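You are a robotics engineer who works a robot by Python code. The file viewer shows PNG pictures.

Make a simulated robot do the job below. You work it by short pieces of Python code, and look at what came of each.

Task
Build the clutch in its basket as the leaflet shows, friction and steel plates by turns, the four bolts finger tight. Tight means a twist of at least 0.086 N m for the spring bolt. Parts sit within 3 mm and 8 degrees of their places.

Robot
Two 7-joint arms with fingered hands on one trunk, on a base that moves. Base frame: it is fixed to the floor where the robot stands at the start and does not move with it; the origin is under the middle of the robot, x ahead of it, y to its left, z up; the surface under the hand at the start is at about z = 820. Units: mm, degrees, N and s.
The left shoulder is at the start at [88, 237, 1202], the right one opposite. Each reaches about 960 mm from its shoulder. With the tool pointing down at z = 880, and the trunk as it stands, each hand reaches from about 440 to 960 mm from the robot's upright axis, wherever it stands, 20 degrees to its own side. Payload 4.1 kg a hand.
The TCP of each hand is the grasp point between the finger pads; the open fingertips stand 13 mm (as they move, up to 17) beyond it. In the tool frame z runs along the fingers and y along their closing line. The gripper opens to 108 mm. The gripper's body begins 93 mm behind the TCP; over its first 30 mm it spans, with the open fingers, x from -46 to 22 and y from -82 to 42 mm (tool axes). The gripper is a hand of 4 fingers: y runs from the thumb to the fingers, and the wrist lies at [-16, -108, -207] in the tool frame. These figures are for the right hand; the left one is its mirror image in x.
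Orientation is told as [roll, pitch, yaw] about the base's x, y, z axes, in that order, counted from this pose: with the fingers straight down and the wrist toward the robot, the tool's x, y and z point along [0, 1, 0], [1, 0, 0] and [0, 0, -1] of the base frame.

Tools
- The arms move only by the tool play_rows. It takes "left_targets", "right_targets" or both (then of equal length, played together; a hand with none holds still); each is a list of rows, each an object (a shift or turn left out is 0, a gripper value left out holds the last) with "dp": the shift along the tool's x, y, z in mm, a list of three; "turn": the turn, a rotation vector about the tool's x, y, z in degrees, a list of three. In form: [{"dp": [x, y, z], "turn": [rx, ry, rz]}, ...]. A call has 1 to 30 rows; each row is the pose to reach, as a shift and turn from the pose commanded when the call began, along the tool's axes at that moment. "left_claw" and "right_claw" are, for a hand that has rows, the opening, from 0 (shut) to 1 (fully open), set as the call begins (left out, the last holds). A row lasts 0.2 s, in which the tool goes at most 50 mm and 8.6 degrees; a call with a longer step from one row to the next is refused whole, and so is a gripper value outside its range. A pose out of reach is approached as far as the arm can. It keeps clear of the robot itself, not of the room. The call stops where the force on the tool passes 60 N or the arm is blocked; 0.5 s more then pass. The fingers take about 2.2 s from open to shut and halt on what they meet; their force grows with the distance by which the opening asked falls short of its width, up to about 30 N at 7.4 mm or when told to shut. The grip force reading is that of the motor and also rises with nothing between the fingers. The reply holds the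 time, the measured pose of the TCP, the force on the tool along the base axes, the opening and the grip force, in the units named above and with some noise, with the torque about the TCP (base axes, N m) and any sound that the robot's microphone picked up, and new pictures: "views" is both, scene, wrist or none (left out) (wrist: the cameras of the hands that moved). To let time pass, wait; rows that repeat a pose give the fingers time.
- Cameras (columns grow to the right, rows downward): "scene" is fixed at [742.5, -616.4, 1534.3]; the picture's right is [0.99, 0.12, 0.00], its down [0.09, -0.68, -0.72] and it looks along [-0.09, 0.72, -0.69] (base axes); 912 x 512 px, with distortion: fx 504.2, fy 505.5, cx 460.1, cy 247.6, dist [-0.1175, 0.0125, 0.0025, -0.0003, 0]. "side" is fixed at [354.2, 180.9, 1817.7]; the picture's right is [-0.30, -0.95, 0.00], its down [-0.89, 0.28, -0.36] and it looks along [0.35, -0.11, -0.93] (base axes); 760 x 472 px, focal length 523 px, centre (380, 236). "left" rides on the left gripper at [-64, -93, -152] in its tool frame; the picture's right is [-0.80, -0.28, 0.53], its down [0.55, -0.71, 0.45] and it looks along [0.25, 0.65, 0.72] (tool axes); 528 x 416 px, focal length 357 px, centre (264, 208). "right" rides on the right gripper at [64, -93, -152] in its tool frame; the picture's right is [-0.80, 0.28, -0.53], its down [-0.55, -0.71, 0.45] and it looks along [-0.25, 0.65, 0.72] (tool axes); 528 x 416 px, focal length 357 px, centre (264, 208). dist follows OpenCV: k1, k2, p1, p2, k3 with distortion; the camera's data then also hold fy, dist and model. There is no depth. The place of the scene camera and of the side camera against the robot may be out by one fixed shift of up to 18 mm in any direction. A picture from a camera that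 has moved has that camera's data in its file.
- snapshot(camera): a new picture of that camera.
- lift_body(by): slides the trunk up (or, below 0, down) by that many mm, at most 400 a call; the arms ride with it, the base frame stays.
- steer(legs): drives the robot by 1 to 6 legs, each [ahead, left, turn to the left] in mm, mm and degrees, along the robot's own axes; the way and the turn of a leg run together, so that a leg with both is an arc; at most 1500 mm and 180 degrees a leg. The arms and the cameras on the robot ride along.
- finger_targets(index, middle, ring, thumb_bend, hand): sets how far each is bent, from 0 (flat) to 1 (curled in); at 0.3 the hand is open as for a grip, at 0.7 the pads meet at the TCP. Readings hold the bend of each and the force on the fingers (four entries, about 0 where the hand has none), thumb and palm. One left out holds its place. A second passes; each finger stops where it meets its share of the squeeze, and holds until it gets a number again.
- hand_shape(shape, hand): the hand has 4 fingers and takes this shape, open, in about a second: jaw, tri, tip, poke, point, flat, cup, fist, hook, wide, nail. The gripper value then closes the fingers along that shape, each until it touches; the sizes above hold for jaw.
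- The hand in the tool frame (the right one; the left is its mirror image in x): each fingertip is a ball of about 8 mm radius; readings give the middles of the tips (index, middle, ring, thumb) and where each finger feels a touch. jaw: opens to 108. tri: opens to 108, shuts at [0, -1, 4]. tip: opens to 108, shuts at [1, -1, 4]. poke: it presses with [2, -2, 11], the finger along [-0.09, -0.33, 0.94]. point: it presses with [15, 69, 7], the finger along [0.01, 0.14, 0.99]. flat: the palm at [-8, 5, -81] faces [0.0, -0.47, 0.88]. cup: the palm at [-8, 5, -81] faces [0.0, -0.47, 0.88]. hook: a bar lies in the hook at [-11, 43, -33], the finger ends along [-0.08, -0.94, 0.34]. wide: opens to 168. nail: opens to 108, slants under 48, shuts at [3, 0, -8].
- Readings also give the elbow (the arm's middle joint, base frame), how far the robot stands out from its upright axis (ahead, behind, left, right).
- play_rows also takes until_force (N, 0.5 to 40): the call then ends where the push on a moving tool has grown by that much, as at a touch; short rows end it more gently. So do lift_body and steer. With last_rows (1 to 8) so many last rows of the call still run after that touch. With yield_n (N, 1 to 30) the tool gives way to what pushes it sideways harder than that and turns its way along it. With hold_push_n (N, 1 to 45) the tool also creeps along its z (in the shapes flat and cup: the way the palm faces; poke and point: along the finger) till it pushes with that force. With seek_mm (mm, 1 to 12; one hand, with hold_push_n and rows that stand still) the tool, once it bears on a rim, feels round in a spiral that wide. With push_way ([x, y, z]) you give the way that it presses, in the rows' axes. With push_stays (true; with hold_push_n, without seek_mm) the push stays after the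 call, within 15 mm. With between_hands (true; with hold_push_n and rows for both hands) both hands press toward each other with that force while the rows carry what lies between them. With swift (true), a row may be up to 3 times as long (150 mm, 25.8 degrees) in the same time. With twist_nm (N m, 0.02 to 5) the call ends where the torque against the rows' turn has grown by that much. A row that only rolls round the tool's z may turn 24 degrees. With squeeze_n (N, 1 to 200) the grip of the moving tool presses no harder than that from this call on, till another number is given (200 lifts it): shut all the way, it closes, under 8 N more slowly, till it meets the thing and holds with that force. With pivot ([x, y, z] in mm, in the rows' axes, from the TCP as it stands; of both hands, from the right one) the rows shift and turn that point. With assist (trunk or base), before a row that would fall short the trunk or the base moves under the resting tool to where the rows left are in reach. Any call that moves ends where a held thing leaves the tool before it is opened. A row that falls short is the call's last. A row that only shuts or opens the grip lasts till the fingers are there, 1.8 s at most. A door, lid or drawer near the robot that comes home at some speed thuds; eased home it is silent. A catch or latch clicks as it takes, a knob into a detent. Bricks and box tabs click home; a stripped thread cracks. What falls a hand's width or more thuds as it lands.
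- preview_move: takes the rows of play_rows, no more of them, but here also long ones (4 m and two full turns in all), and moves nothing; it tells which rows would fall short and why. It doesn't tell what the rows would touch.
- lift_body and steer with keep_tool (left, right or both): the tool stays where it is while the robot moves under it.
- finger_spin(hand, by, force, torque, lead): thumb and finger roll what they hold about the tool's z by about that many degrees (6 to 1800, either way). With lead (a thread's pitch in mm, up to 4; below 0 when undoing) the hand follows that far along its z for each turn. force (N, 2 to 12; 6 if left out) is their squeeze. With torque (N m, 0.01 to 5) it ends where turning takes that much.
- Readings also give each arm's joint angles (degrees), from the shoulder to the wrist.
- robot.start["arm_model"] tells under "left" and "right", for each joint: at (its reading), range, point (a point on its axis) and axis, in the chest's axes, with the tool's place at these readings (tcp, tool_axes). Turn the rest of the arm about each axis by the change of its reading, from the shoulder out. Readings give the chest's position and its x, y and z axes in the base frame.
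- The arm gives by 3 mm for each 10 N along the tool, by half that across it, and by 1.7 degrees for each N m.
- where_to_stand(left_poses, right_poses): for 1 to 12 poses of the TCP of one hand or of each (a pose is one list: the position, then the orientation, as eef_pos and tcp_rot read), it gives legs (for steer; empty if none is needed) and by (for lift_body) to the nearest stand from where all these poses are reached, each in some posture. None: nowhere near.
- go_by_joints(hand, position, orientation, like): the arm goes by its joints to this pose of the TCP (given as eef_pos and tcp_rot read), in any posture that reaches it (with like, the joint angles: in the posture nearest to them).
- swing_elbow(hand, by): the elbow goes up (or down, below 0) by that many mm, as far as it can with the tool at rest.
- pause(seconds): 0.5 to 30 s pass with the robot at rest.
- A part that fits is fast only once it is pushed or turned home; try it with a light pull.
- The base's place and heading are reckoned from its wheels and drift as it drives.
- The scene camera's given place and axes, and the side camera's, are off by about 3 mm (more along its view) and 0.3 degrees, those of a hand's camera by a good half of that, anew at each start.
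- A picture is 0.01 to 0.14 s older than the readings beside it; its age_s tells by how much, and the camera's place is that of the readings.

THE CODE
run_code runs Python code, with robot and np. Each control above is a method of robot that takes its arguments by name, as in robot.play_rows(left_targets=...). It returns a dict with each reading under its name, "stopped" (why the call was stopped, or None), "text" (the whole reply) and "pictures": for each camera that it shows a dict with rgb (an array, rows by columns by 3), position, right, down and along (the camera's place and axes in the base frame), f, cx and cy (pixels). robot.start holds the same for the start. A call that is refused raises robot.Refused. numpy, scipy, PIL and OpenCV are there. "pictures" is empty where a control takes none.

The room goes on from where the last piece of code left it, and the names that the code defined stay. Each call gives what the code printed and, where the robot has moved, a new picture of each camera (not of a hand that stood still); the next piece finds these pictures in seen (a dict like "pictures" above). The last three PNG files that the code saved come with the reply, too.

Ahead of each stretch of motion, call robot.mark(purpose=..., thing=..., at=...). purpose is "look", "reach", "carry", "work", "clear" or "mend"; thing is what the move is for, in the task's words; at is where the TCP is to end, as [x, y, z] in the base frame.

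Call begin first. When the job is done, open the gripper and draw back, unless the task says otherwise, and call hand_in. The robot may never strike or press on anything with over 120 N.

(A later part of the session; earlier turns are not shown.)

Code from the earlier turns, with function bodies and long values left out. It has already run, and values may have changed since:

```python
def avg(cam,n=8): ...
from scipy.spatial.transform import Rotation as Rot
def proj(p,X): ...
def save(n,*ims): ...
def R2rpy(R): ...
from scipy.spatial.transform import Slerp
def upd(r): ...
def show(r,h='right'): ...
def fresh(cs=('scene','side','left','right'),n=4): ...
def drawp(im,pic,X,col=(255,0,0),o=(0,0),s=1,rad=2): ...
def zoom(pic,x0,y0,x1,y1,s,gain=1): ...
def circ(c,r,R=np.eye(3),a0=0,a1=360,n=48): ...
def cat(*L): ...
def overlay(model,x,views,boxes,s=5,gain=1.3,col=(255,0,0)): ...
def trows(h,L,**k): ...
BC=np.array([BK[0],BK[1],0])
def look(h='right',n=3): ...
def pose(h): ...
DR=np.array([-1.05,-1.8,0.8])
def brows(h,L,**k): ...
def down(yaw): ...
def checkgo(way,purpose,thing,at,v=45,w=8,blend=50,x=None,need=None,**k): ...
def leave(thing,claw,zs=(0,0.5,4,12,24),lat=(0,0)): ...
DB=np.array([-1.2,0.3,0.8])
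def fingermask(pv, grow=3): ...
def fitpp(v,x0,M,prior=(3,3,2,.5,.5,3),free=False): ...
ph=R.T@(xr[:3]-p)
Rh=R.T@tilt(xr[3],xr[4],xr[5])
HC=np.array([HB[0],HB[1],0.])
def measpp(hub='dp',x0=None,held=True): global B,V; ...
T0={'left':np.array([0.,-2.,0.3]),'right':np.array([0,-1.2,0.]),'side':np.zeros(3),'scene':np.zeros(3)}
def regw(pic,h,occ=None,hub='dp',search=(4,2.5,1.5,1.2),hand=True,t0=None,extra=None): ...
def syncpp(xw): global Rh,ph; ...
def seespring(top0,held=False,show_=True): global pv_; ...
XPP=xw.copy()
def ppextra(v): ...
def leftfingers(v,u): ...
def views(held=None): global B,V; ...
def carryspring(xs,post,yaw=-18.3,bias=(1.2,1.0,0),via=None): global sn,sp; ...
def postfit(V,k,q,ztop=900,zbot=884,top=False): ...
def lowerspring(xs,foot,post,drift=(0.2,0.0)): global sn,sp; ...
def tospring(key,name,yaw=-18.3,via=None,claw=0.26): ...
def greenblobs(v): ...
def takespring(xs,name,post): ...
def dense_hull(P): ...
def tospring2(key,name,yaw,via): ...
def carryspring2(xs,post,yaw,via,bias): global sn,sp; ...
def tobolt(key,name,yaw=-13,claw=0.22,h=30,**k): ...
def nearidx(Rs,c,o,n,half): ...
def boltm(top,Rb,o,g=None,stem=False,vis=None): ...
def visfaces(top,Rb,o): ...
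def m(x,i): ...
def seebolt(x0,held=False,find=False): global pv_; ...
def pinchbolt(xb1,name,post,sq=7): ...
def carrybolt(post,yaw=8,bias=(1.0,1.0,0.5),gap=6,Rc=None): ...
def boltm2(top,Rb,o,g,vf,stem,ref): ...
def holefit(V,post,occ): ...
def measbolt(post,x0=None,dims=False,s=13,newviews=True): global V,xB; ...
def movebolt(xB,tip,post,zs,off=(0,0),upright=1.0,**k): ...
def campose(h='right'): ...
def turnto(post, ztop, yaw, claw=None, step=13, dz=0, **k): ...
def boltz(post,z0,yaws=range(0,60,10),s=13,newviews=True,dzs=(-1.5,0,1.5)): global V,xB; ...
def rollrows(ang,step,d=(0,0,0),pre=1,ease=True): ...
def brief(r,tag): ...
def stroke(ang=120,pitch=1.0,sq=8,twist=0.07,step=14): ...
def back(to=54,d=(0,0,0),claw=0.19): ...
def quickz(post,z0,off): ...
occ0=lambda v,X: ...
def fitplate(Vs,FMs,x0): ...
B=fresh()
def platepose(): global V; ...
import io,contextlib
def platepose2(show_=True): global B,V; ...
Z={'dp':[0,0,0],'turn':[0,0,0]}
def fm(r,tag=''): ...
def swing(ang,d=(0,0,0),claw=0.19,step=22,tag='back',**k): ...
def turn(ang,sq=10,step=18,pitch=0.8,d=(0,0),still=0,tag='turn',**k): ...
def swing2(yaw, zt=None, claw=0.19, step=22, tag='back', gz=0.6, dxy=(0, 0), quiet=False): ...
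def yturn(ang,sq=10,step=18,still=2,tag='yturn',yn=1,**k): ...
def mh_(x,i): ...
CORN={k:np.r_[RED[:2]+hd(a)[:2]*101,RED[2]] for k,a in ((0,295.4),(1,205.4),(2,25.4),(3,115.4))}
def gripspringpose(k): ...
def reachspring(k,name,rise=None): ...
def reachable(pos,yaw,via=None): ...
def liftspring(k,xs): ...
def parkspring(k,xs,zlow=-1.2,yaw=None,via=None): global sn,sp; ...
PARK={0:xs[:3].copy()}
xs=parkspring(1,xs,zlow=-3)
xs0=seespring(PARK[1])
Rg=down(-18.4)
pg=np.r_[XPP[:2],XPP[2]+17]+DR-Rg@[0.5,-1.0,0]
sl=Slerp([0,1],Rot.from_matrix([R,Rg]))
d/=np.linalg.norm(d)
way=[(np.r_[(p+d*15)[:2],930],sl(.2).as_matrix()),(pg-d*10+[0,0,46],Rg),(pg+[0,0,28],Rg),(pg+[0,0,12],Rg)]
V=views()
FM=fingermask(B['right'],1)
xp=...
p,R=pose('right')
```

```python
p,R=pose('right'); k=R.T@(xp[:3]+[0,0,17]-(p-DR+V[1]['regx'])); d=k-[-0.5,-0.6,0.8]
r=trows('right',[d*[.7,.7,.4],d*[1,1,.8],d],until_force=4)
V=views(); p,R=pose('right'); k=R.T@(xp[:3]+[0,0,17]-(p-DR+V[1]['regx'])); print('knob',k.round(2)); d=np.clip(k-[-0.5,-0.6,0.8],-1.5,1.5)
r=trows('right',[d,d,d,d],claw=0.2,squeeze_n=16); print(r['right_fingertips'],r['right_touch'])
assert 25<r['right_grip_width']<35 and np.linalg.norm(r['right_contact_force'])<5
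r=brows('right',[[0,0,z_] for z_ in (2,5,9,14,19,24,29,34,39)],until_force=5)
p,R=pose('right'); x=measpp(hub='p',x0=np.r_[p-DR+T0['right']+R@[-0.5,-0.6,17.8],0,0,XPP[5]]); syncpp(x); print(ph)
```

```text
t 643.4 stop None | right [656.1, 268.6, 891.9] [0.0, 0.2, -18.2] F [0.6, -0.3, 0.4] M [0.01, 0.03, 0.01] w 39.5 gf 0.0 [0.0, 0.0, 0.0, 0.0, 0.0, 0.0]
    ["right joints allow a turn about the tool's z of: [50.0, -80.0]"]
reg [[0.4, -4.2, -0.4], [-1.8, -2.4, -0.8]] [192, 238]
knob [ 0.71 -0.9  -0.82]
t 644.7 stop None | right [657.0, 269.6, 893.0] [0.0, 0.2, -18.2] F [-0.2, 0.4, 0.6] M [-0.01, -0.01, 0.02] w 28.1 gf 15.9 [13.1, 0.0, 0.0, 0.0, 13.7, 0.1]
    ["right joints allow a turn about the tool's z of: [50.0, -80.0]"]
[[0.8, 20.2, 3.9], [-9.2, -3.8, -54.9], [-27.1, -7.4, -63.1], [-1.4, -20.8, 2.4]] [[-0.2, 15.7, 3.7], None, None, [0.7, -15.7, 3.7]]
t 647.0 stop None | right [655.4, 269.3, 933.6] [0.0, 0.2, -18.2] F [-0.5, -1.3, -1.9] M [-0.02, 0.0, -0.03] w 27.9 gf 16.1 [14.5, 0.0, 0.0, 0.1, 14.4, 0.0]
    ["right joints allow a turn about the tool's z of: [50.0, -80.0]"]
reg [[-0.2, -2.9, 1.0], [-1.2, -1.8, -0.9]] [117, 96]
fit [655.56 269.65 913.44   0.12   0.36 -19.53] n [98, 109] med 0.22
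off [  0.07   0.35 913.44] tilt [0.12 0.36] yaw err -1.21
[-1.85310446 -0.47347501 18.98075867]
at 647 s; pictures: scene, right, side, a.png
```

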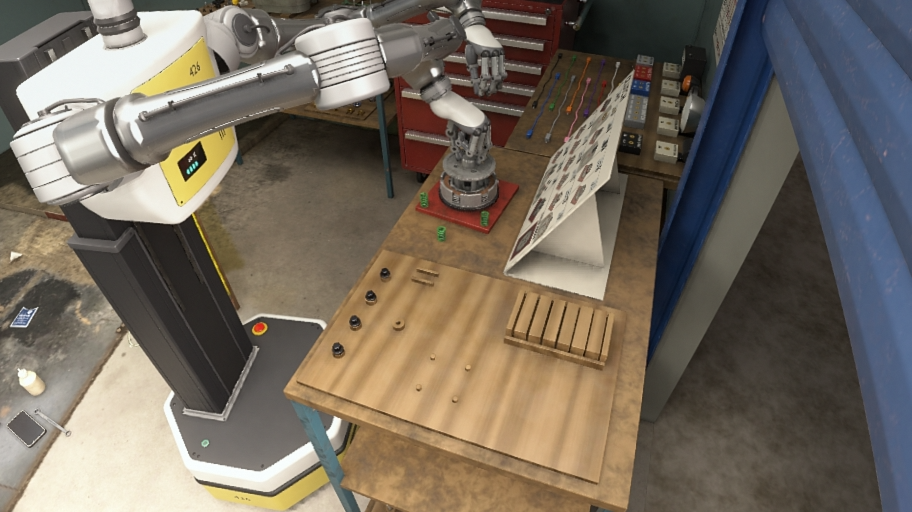

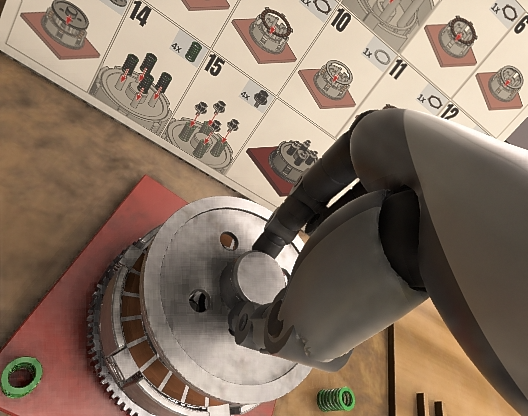

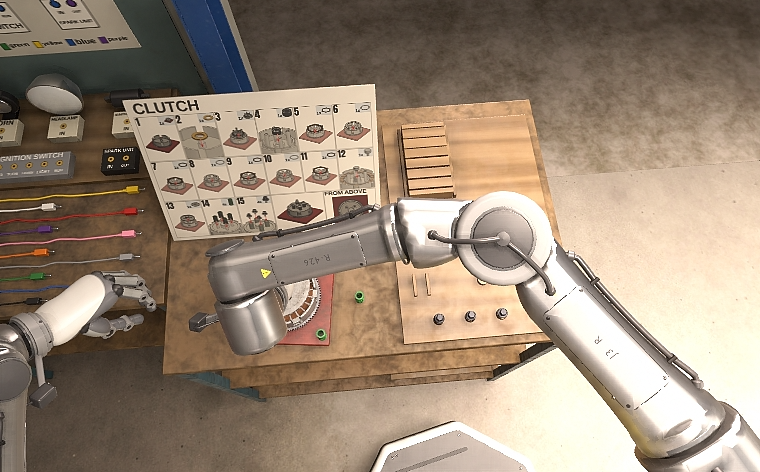

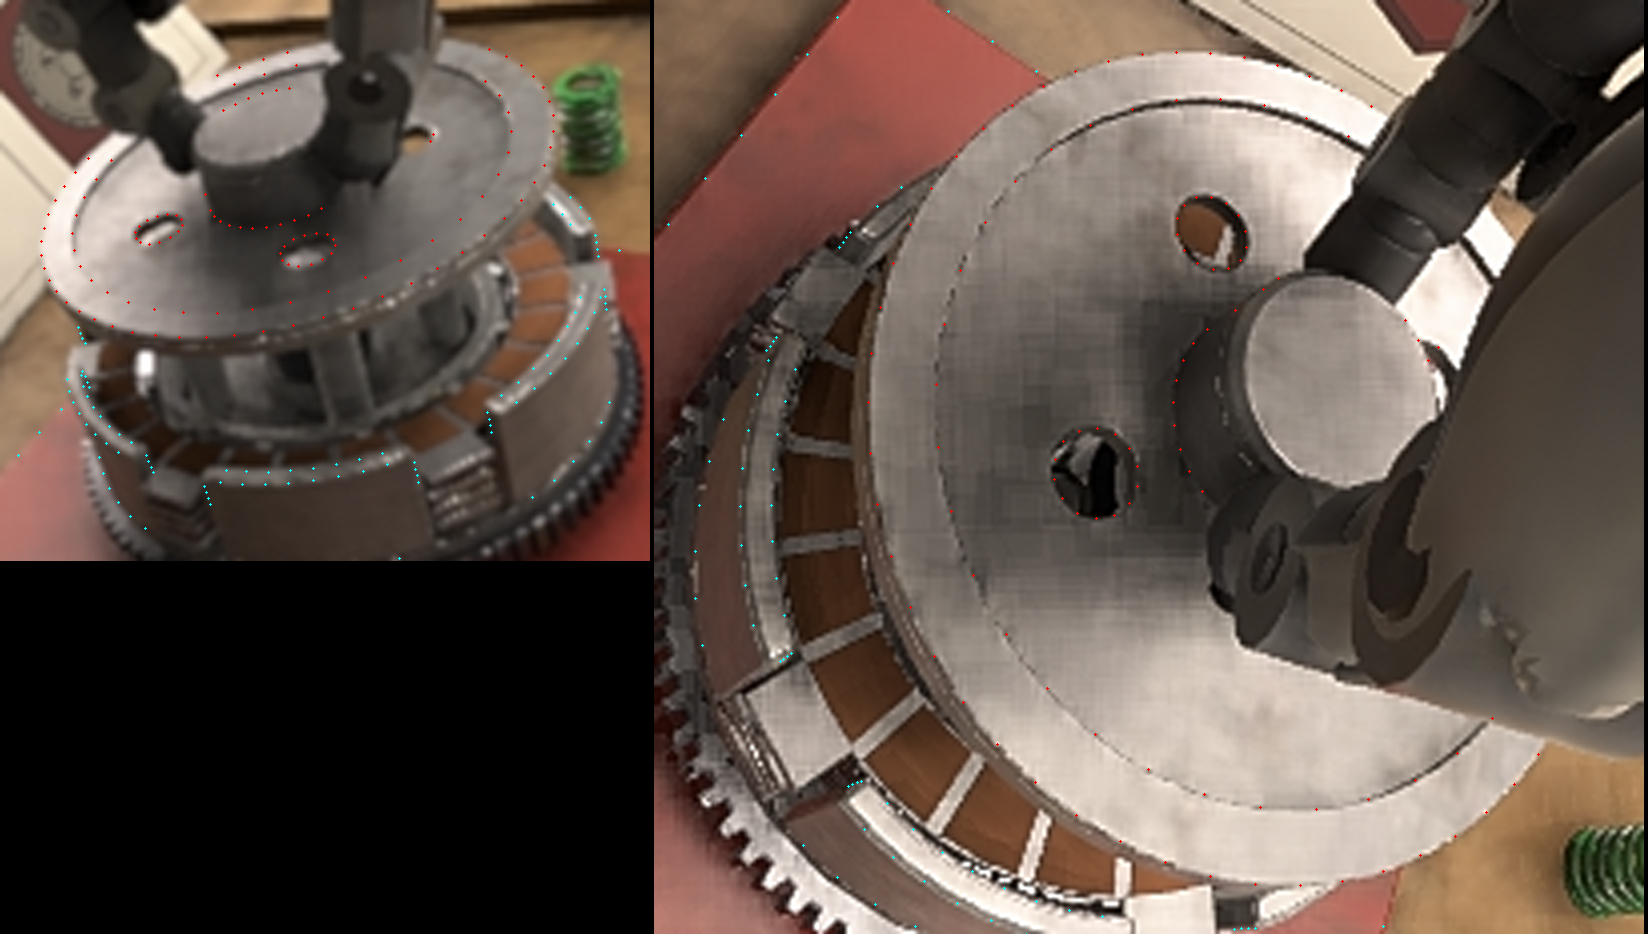

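```python
p,R=pose('right'); Rg=Rot.from_rotvec(np.cross((R@Rh)[:,2],[0,0,1])).as_matrix()@R
PP2=np.array([689.,-55.,829.5]); pe=PP2+DB-Rg@ph; d=(pe-p)*[1,1,0]; d/=np.linalg.norm(d)
way=[(p+d*70+[0,0,5],Rg),(pe-d*30+[0,0,55],Rg),(pe+[0,0,7],Rg)]
r=checkgo(way,'mend','pressure plate (lay it aside)',pe,v=40,blend=[40,30],ease=2.5)
p,R=pose('right'); h=p[2]-pe[2]
r=brows('right',[[0,0,z_-h] for z_ in np.r_[np.arange(h-2.5,-3,-2.0),-3]],until_force=2.5)
pl=avg('left',6); save('a.png',zoom(pl,340,105,505,250,6,1.3))
Bs=fresh(('side','scene'),n=6); save('b.png',zoom(Bs['side'],235,245,335,345,8,1.2),zoom(Bs['scene'],425,145,515,235,8,1.2))
```

```text
11 {'hand-leaflet': 68, 'hand-rack': 1083, 'hand-table': -13, 'hand-lefthand': 121, 'hand-posts': 20}
every row is in reach
t 650.4 stop None | right [688.5, -51.6, 856.8] [-0.2, -0.4, -18.2] F [0.2, -1.0, -1.1] M [-0.02, 0.03, -0.01] w 27.8 gf 15.8 [14.5, 0.0, 0.1, 0.0, 14.6, 0.0]
    ["right joints allow a turn about the tool's z of: [280.0, -60.0]"]
[[0.8, 20.2, 3.9], [-9.2, -1.6, -64.0], [-27.3, -4.0, -71.7], [-1.4, -20.8, 2.4]] [95.9, 43.7, -104.1, 104.0, -123.6, 69.2, -69.1] [524.4, -301.3, 1261.6]
t 652.2 stop stopped in row 6 (right hand): the force on the tool changed by as much as was asked; the commanded pose now lies on the row's line, as far along as the tool got | right [689.9, -53.7, 848.1] [-0.2, -0.4, -18.1] F [0.5, 0.8, -0.5] M [0.02, 0.02, -0.03] w 27.8 gf 15.6 [14.7, 0.0, 0.1, 0.0, 15.0, 0.1]
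    ["right joints allow a turn about the tool's z of: [280.0, -150.0]", "stopped in row 6 (right hand): the force on the tool changed by as much as was asked; the commanded pose now lies on the row's line, as far along as the tool got"]
at 652 s; pictures: scene, right, side, a.png, b.png
```

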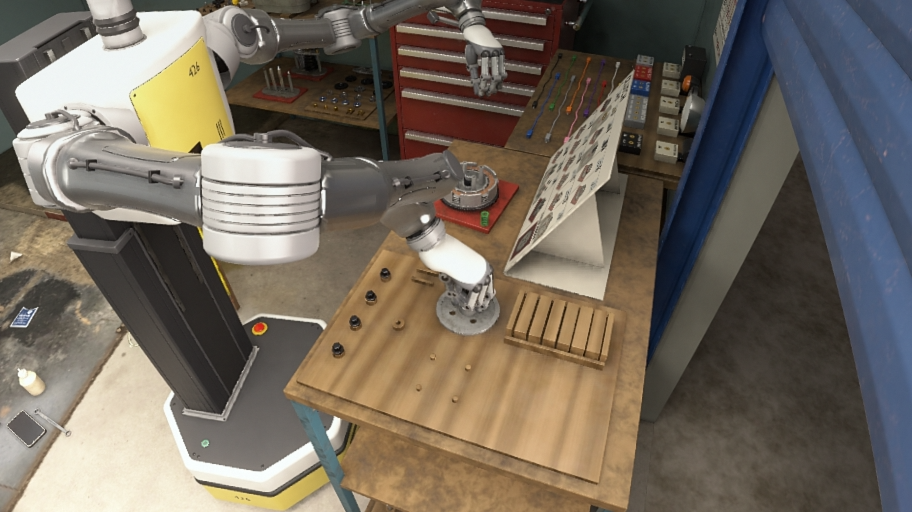

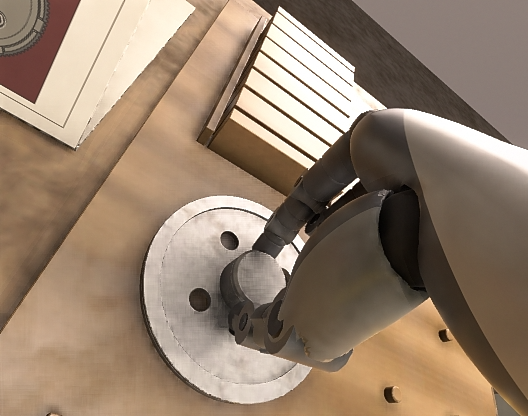

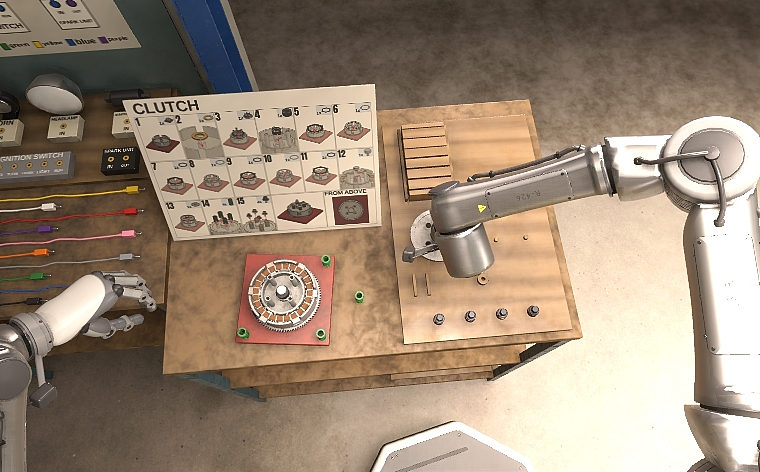

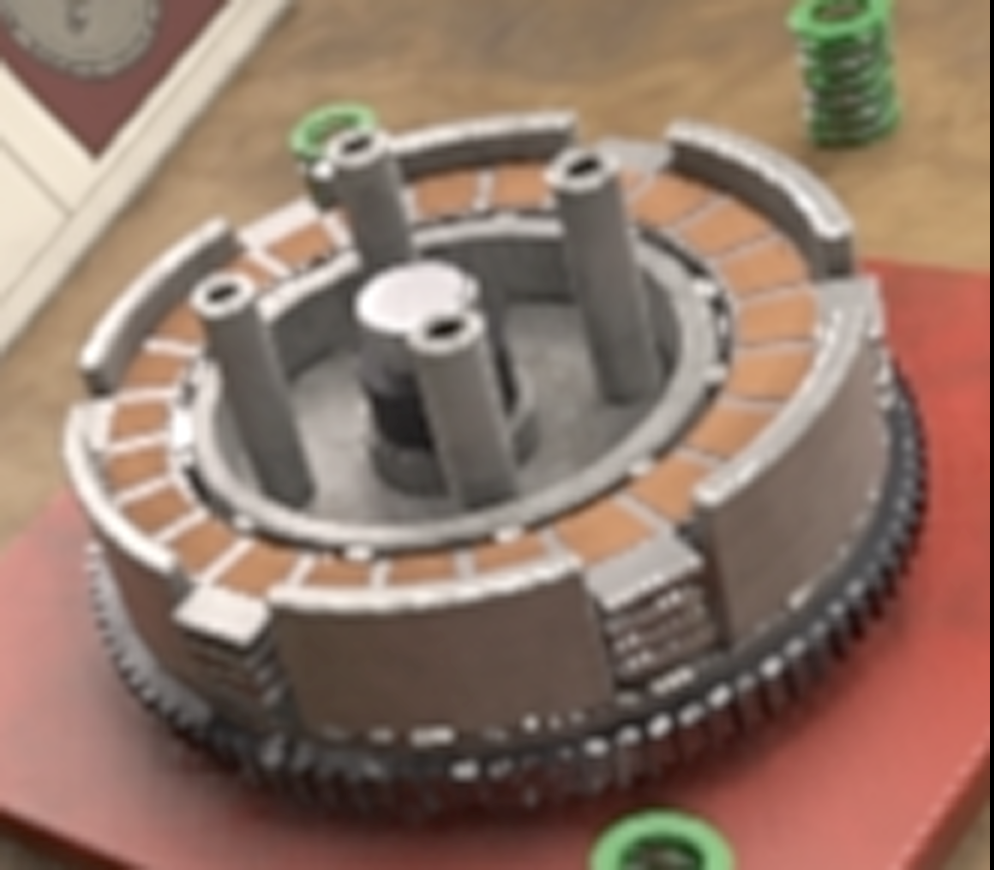

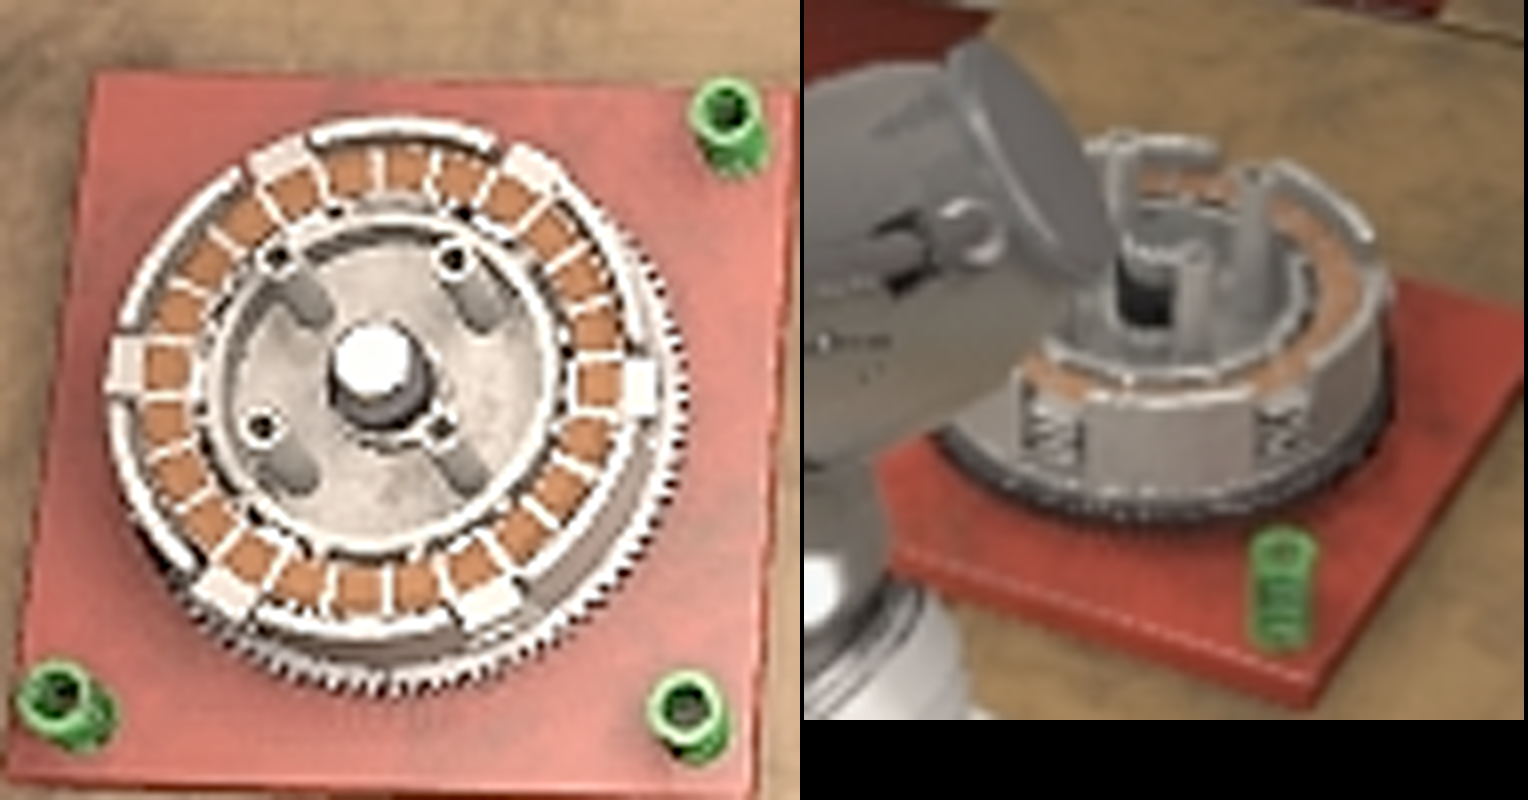

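```python
p,R=pose('right'); PPlay=(p+R@ph, R@Rh); PPtcp=(p.copy(),R.copy())
r=leave('pressure plate',0.36,zs=(0,0.5,5,16))
Rg=down(-18.3); pg=np.r_[BC[:2],877.5]+DR-Rg@[0.3,-0.8,0]; p,R=pose('right'); d=(pg-p)*[1,1,0]; d/=np.linalg.norm(d)
way=[(np.r_[(p+d*50)[:2],915],Rg),(pg-d*40+[0,0,60],Rg),(pg+[0,0,42],Rg),(pg+[0,0,27],Rg)]
r=checkgo(way,'mend','hub nut (press it home again)',pg,blend=[40,25,8],claw=0.32,ease=2.5)
B=fresh(('left','right'),n=6)
V=[regw(B[h],h,lambda v,X:(leftfingers(v,proj(v,X)) if h=='left' else np.zeros(len(X),bool)),hub='p',t0=T0[h]) for h in ('left','right')]; print([v['regx'].round(1) for v in V])
ims=[]
for v in V:
    u=proj(v,np.array([np.r_[BC[:2],876]]))[0].round().astype(int); b=(u[0]-35,u[1]-35,u[0]+35,u[1]+35); im=zoom(v,*b,11,1.7)
    drawp(im,v,cat(circ(np.r_[BC[:2],878],12,n=24),circ(np.r_[BC[:2],866],12,n=24))[0],(255,0,0),b[:2],11,2); drawp(im,v,cat(circ(np.r_[BC[:2],889],8.8,n=16),circ(np.r_[HC[:2],865.4],13.9,n=24))[0],(0,255,255),b[:2],11,2); ims.append(im)
save('a.png',*ims)
```

```text
t 654.3 stop None | right [689.9, -52.5, 864.3] [-0.2, -0.4, -18.1] F [0.1, -0.3, 0.9] M [0.0, -0.02, 0.02] w 38.6 gf 0.0 [0.0, 0.0, 0.1, 0.1, 0.0, 0.0]
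    ["right joints allow a turn about the tool's z of: [280.0, -50.0]"]
10 {'hand-leaflet': 75, 'hand-rack': 1098, 'hand-table': 7, 'hand-lefthand': 97, 'hand-posts': 13}
every row is in reach
t 656.9 stop None | right [655.2, 264.9, 905.2] [-0.3, 0.1, -18.7] F [-0.4, -1.0, -0.3] M [0.0, 0.02, 0.0] w 34.3 gf 0.1 [0.0, 0.0, 0.0, 0.1, 0.0, 0.0]
    ["right joints allow a turn about the tool's z of: [50.0, -80.0]"]
[[0.1, 25.0, 3.5], [-10.1, -3.6, -50.5], [-26.7, -7.8, -58.9], [-2.3, -24.2, 2.9]] [104.5, 2.7, -92.6, 67.3, -108.9, 81.9, -71.9] [517.3, -22.4, 1242.3]
[array([-0.8, -2.2,  1.2]), array([-0.5, -1.7, -0.9])]
at 657 s; pictures: scene, right, side, a.png
```

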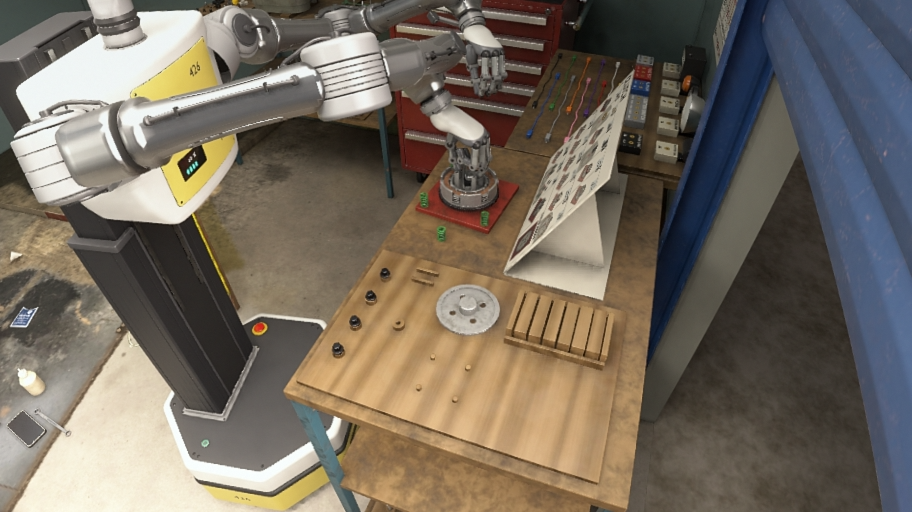

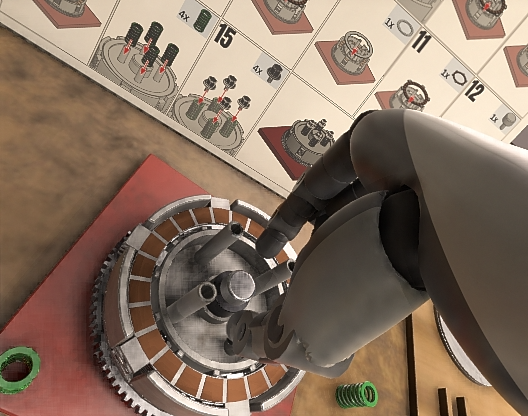

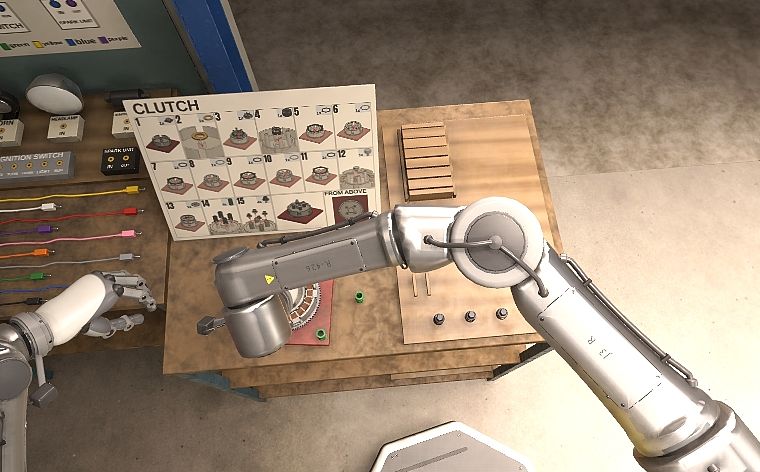

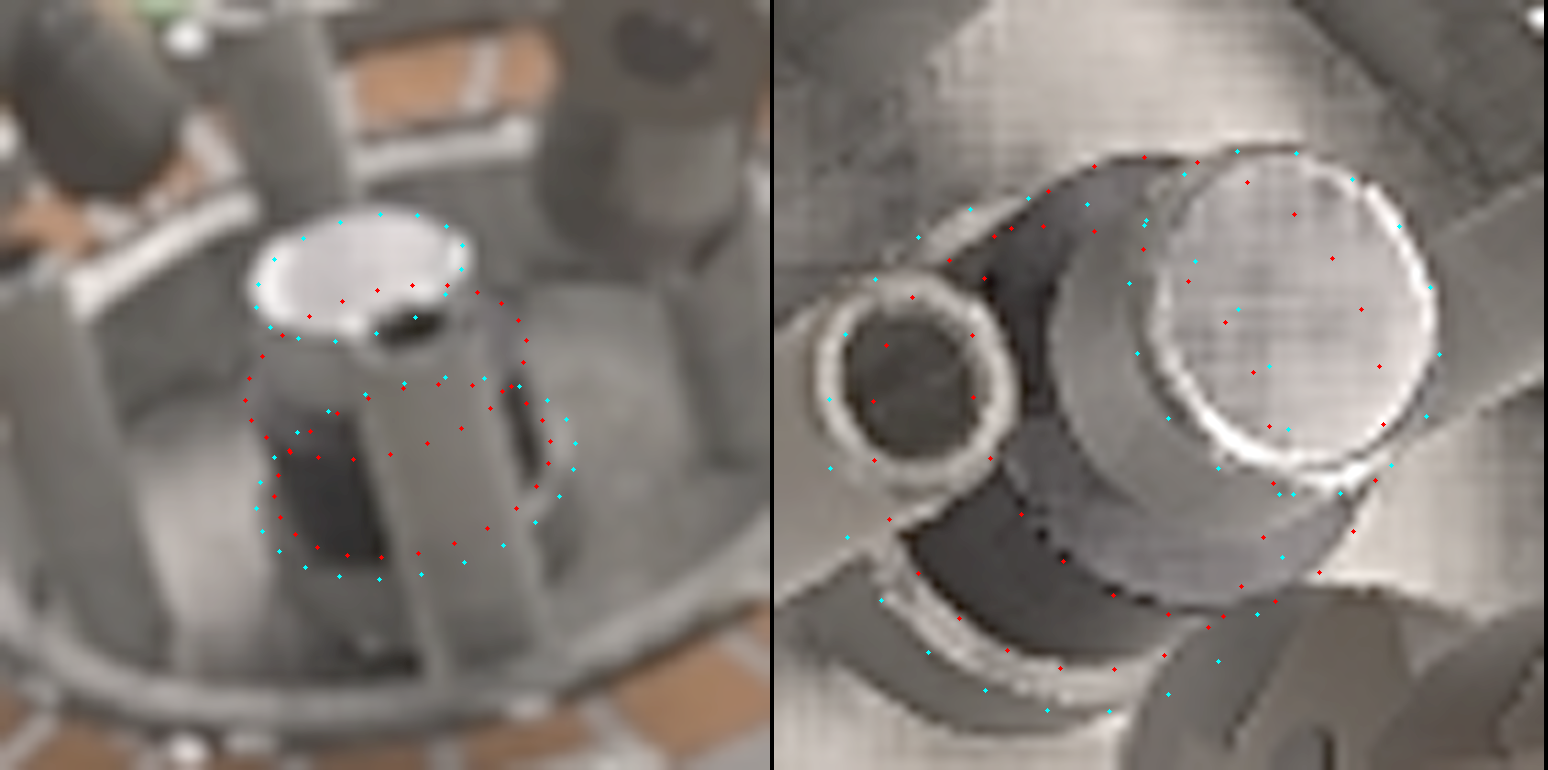

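```python
p,R=pose('right'); k=R.T@(np.r_[BC[:2],877.5]-(p-DR+V[1]['regx'])); d=k-[0.2,-0.8,0]; print(d)
r=trows('right',[d*[.6,.6,.15],d*[1,1,.4],d*[1,1,.65],d*[1,1,.85],d],until_force=3)
assert not r['stopped']
B=fresh(('left','right'),n=4)
V=[regw(B[h],h,lambda v,X:(leftfingers(v,proj(v,X)) if h=='left' else np.zeros(len(X),bool)),hub='p',t0=T0[h]) for h in ('left','right')]; print([v['regx'].round(1) for v in V])
p,R=pose('right'); k=R.T@(np.r_[BC[:2],877.5]-(p-DR+V[1]['regx'])); print('nut in tool',k.round(2)); d=np.clip(k-[0.2,-0.8,0],-2,2)
r=trows('right',[d,d,d,d],claw=0.1,squeeze_n=10); print(r['right_fingertips'],r['right_touch']); fm(r)
pv=avg('right',4); pl=avg('left',4)
save('a.png',zoom(pv,190,220,300,340,7,1.6),zoom(pl,380,120,470,210,9,1.4))
```

```text
[ 3.22327074 -0.11270877 25.73869391]
t 658.4 stop None | right [655.1, 270.6, 880.5] [-0.1, 0.1, -18.6] F [-0.4, 0.2, -0.4] M [0.0, 0.0, 0.04] w 34.3 gf 0.0 [0.0, 0.0, 0.0, 0.0, 0.1, 0.0]
    ["right joints allow a turn about the tool's z of: [50.0, -80.0]"]
[array([-1.1, -1.3,  1.9]), array([-1.6, -2.1, -1.5])]
nut in tool [-0.9   0.2   0.51]
t 659.7 stop None | right [657.4, 269.1, 879.9] [-0.1, 0.0, -18.6] F [0.1, -0.4, 0.4] M [0.0, 0.02, -0.02] w 21.8 gf 9.7 [8.9, 0.1, 0.0, 0.1, 8.9, 0.0]
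    ["right joints allow a turn about the tool's z of: [50.0, -80.0]"]
[[1.5, 16.0, 3.9], [-10.6, -3.7, -54.4], [-27.5, -7.9, -63.5], [-1.0, -18.8, 2.7]] [[-0.5, 10.9, 3.9], None, None, [-0.2, -12.8, 1.9]]
 t 659.7  [657.4, 269.1, 879.9] yaw -18.6 Fm [-0.2 -0.2 -0.2] Ft [-0.2 -0.1  0.2] M [0.0, 0.02, -0.02] w 21.8 ff 8.9 8.9 [-0.5, 10.9, 3.9] []
at 660 s; pictures: scene, right, side, a.png
```

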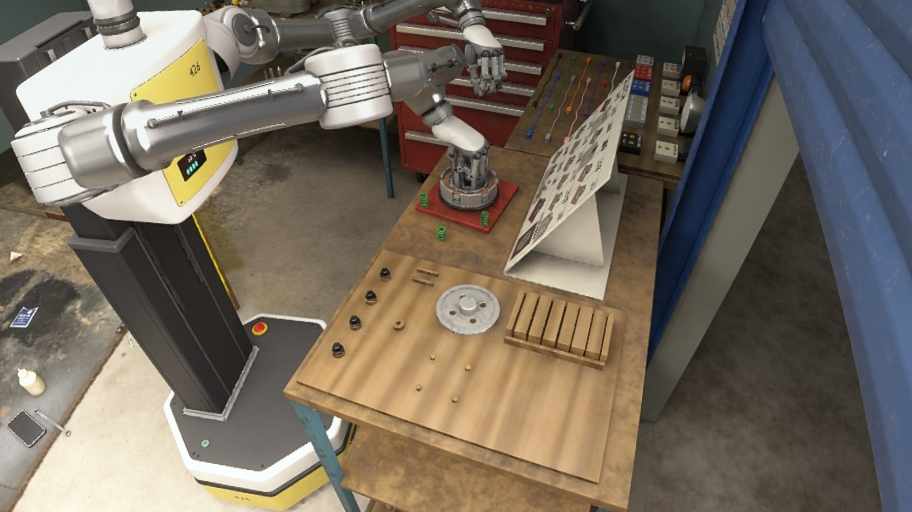

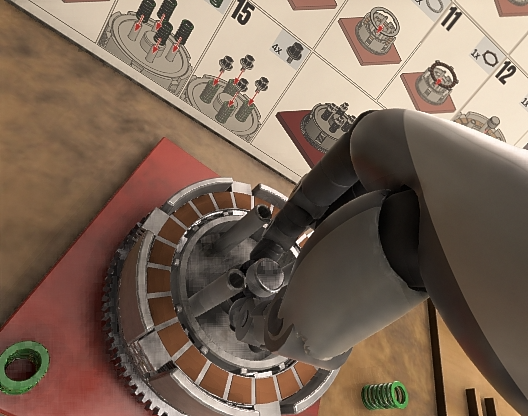

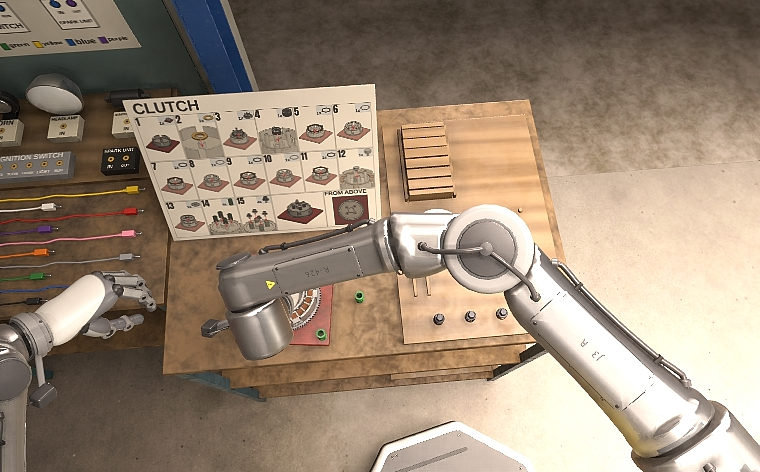

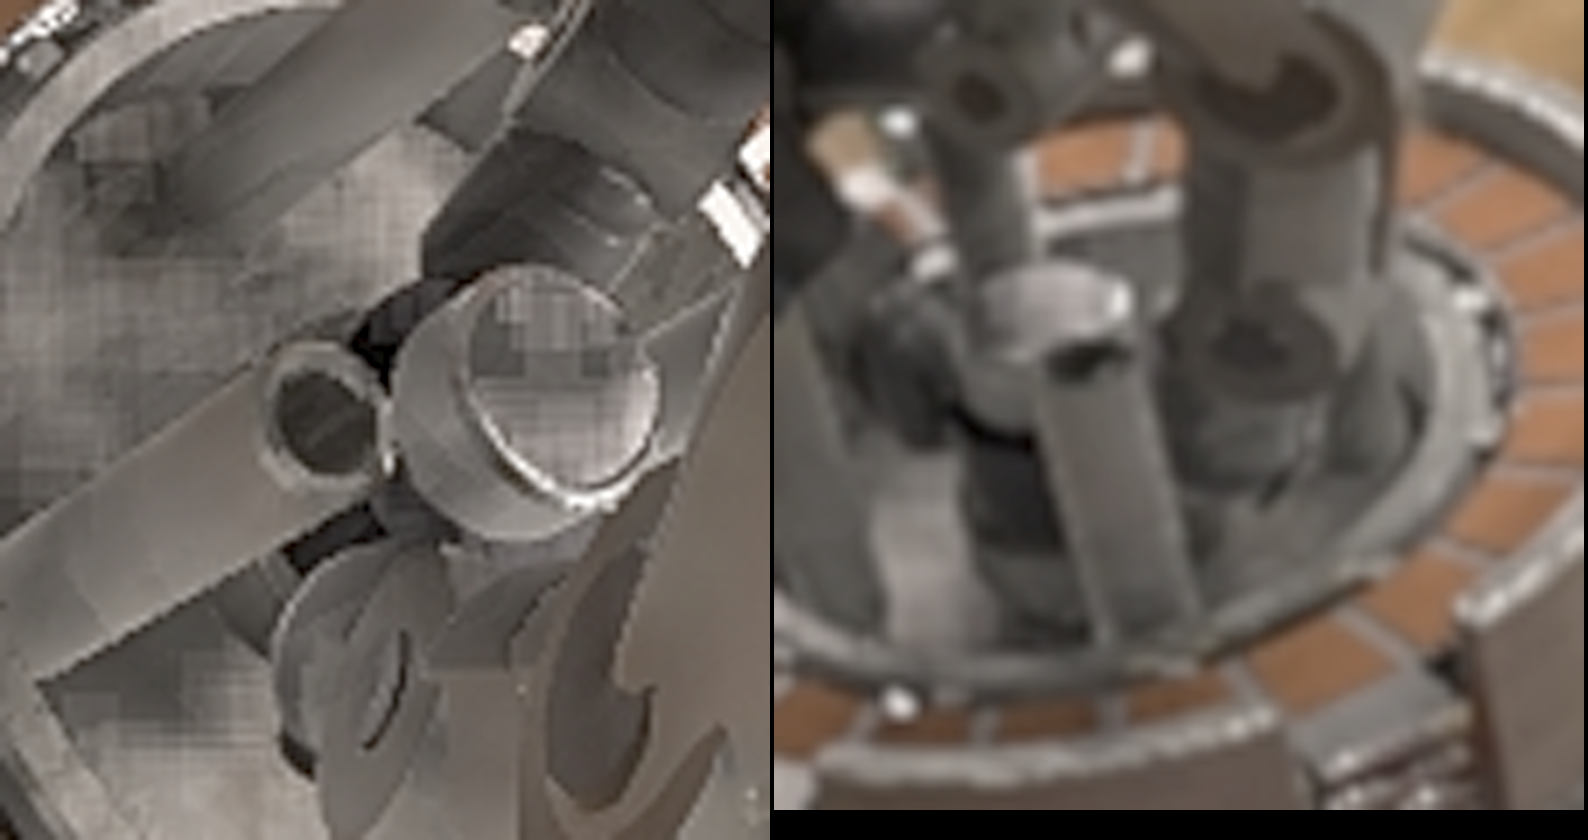

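```python
r=upd(robot.play_rows(right_targets=[Z]*8,hold_push_n=7)); show(r); fm(r)
```

```text
t 661.8 stop None | right [656.9, 268.5, 877.6] [-0.2, 0.0, -18.6] F [-1.8, -1.2, 6.9] M [-0.02, 0.01, 0.02] w 22.6 gf 10.3 [8.6, 0.0, 0.1, 0.1, 10.0, 0.0]
    ["right joints allow a turn about the tool's z of: [50.0, -80.0]", 'heard: snap']
 t 661.8  [656.9, 268.5, 877.6] yaw -18.6 Fm [-1.4 -0.7  6.1] Ft [-1.1 -1.1 -6.1] M [-0.02, 0.01, 0.02] w 22.6 ff 8.6 10.0 [0.0, 9.7, 3.8] ['heard: snap']
at 662 s; pictures: scene, side
```

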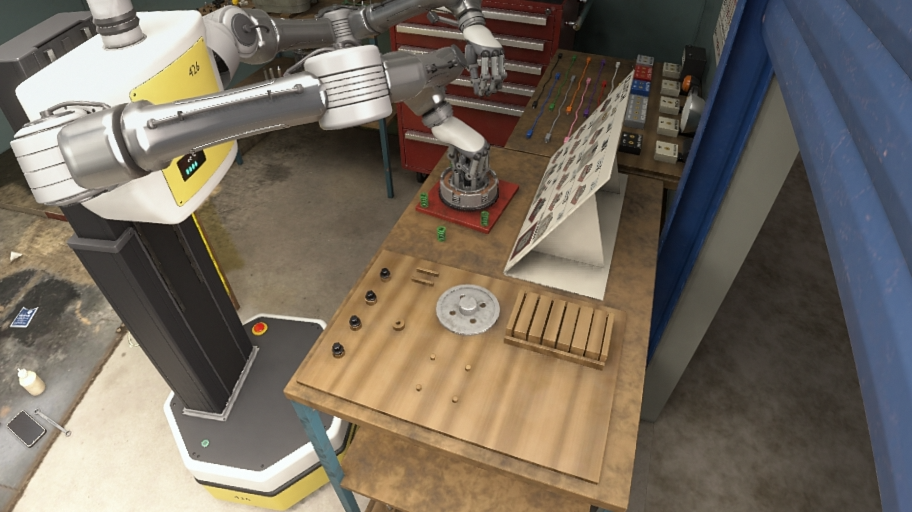

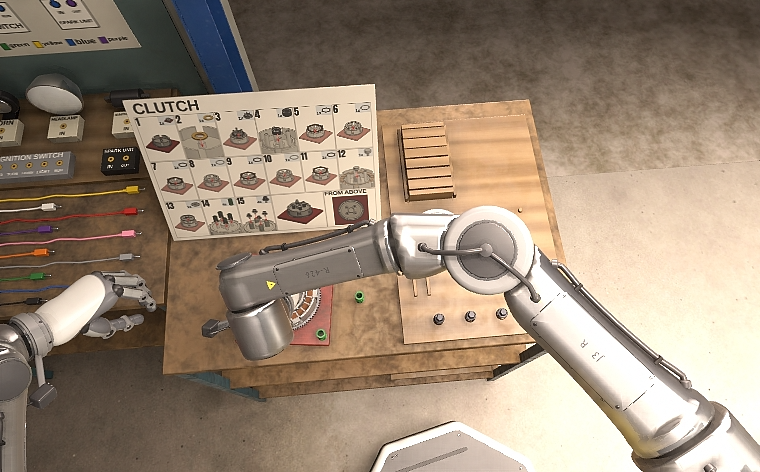

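```python
r=brows('right',[[-0.1,-0.1,z_] for z_ in (1.2,2.4,3.4,4.2,4.2,4.2,4.2)]); fm(r)
```

```text
t 663.9 stop None | right [657.3, 268.3, 878.7] [-0.1, 0.1, -18.7] F [-1.2, 0.2, 0.1] M [-0.04, 0.01, 0.0] w 21.6 gf 10.0 [8.3, 0.1, 0.0, 0.0, 9.4, 0.0]
    ["right joints allow a turn about the tool's z of: [50.0, -80.0]"]
 t 663.9  [657.3, 268.3, 878.7] yaw -18.7 Fm [-1.3 -0.   0. ] Ft [-0.4 -1.2 -0. ] M [-0.04, 0.01, 0.0] w 21.6 ff 8.3 9.4 [-0.5, 10.5, 3.4] []
at 664 s; pictures: scene, side
```

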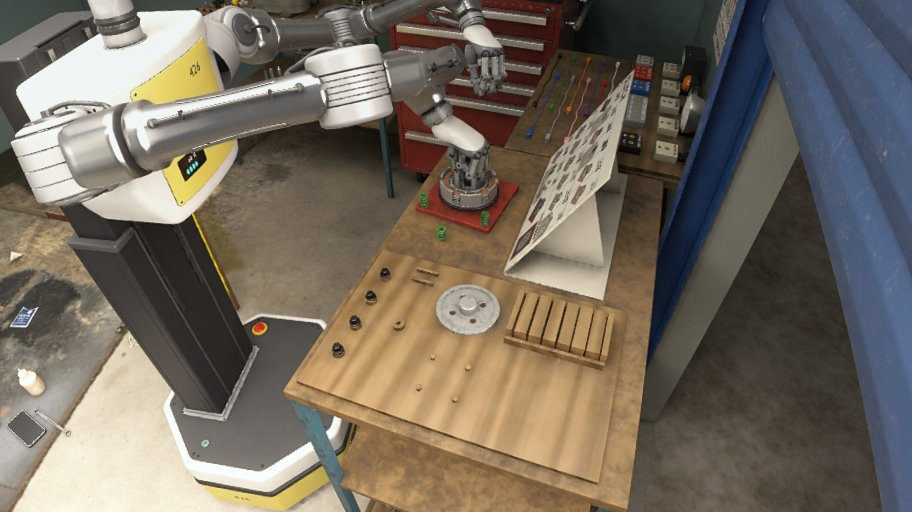

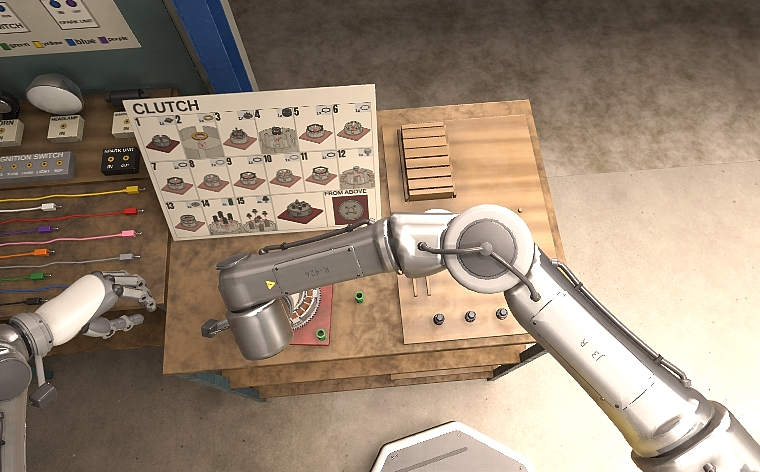

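```python
r=brows('right',[[-0.2,0,z_] for z_ in (1.2,2.4,3.5,3.5,3.5,3.5)]); fm(r)
```

```text
t 665.6 stop None | right [655.9, 269.3, 880.3] [-0.1, 0.0, -18.7] F [0.8, 0.1, -6.1] M [0.03, -0.02, 0.04] w 20.9 gf 10.1 [8.2, 0.1, 0.0, 0.1, 7.7, 0.1]
    ["right joints allow a turn about the tool's z of: [50.0, -80.0]"]
 t 665.6  [655.9, 269.3, 880.3] yaw -18.7 Fm [ 0.1  0.3 -5.8] Ft [0.3 0.  5.8] M [0.03, -0.02, 0.04] w 20.9 ff 8.2 7.7 [0.4, 11.0, 4.0] []
at 666 s; pictures: scene, side
```

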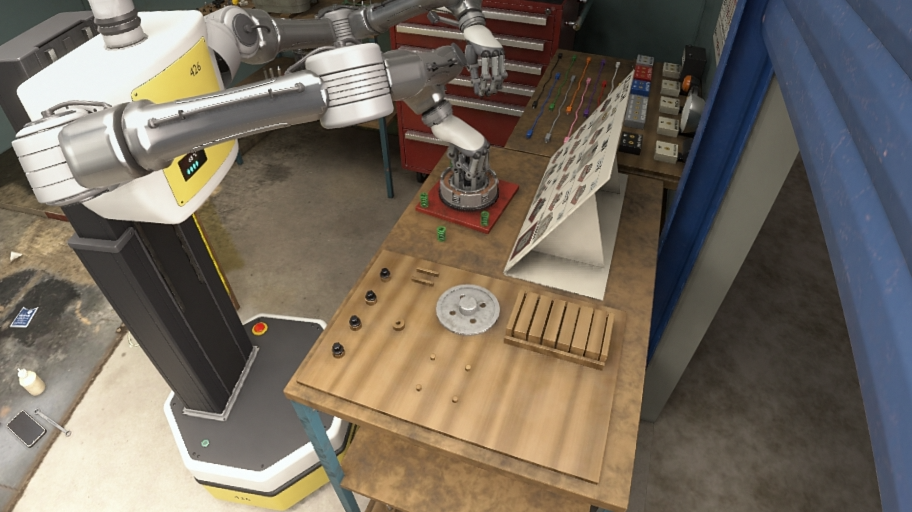

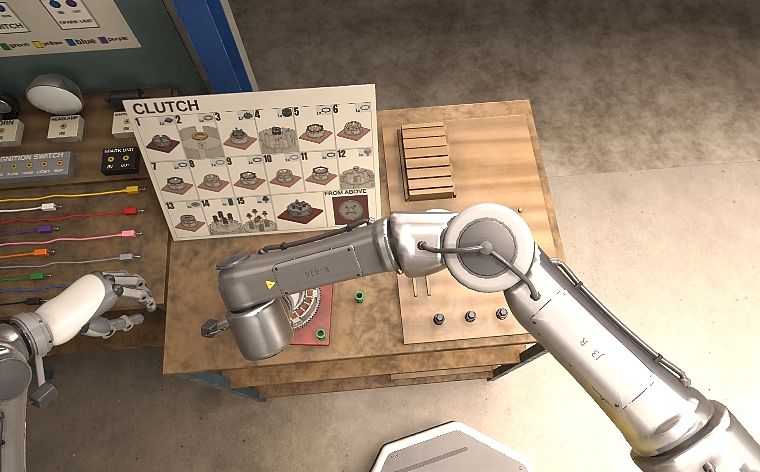

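```python
p,R=pose('right'); robot.mark(purpose='clear',thing='hub nut',at=(p+[0,0,40]).round(1).tolist())
r=brows('right',[[0,0,z_] for z_ in (-2,-1,4,14,27)],claw=0.32)
cP,RP=PPlay; Rg=down(-18.2); pg=cP+[0,0,17.8]-Rg@[-0.5,-0.6,0]; p,R=pose('right'); d=(pg-p)*[1,1,0]; d/=np.linalg.norm(d)
way=[(np.r_[p[:2],935],Rg),(np.r_[(p+d*120)[:2],930],Rg),(pg-d*15+[0,0,42],Rg),(pg+[0,0,14],Rg)]
r=checkgo(way,'reach','pressure plate',pg,blend=[14,60,18],claw=0.40,ease=2.5)
pv_=look(n=4); FM=fingermask(pv_); yw=np.degrees(np.arctan2(RP[1,0],RP[0,0]))
x,mm=fitpp(pv_,np.r_[cP[:2],830.3,0,0,yw],FM,prior=(3,3,.3,.1,.1,3)); p,R=pose('right'); print(x,'knob in tool',R.T@(x[:3]+[0,0,17.8]-p))
save('a.png',*overlay(mm,x,[pv_],[(120,170,340,416)],4,1.2))
```

```text
t 667.1 stop None | right [657.9, 269.2, 910.5] [-0.1, 0.0, -18.7] F [0.6, 0.0, -0.2] M [0.01, 0.04, -0.01] w 35.6 gf 0.1 [0.0, 0.1, 0.0, 0.0, 0.1, 0.1]
    ["right joints allow a turn about the tool's z of: [50.0, -80.0]"]
10 {'hand-leaflet': 69, 'hand-rack': 1087, 'hand-table': -9, 'hand-lefthand': 108, 'hand-posts': 16}
every row is in reach
t 669.8 stop None | right [690.5, -54.3, 859.5] [-0.1, 0.1, -17.9] F [0.0, 0.6, 1.4] M [0.01, -0.01, 0.0] w 42.8 gf 0.2 [0.0, 0.0, 0.0, 0.0, 0.0, 0.1]
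    ["right joints allow a turn about the tool's z of: [280.0, -50.0]"]
[[0.6, 28.8, 4.0], [-9.0, -3.9, -51.7], [-27.1, -8.2, -59.5], [-2.0, -29.3, 2.9]] [95.9, 44.5, -103.9, 103.6, -123.0, 68.5, -70.4] [522.5, -307.1, 1259.4]
fit [689.44 -52.56 830.31  -0.03   0.04 -20.24] n [130] med 0.18
[689.43701236 -52.55718599 830.3078823   -0.02635426   0.03781309 -20.24347848] knob in tool [ 1.99376934 -2.02580706 11.94180055]
at 670 s; pictures: scene, right, side, a.png
```

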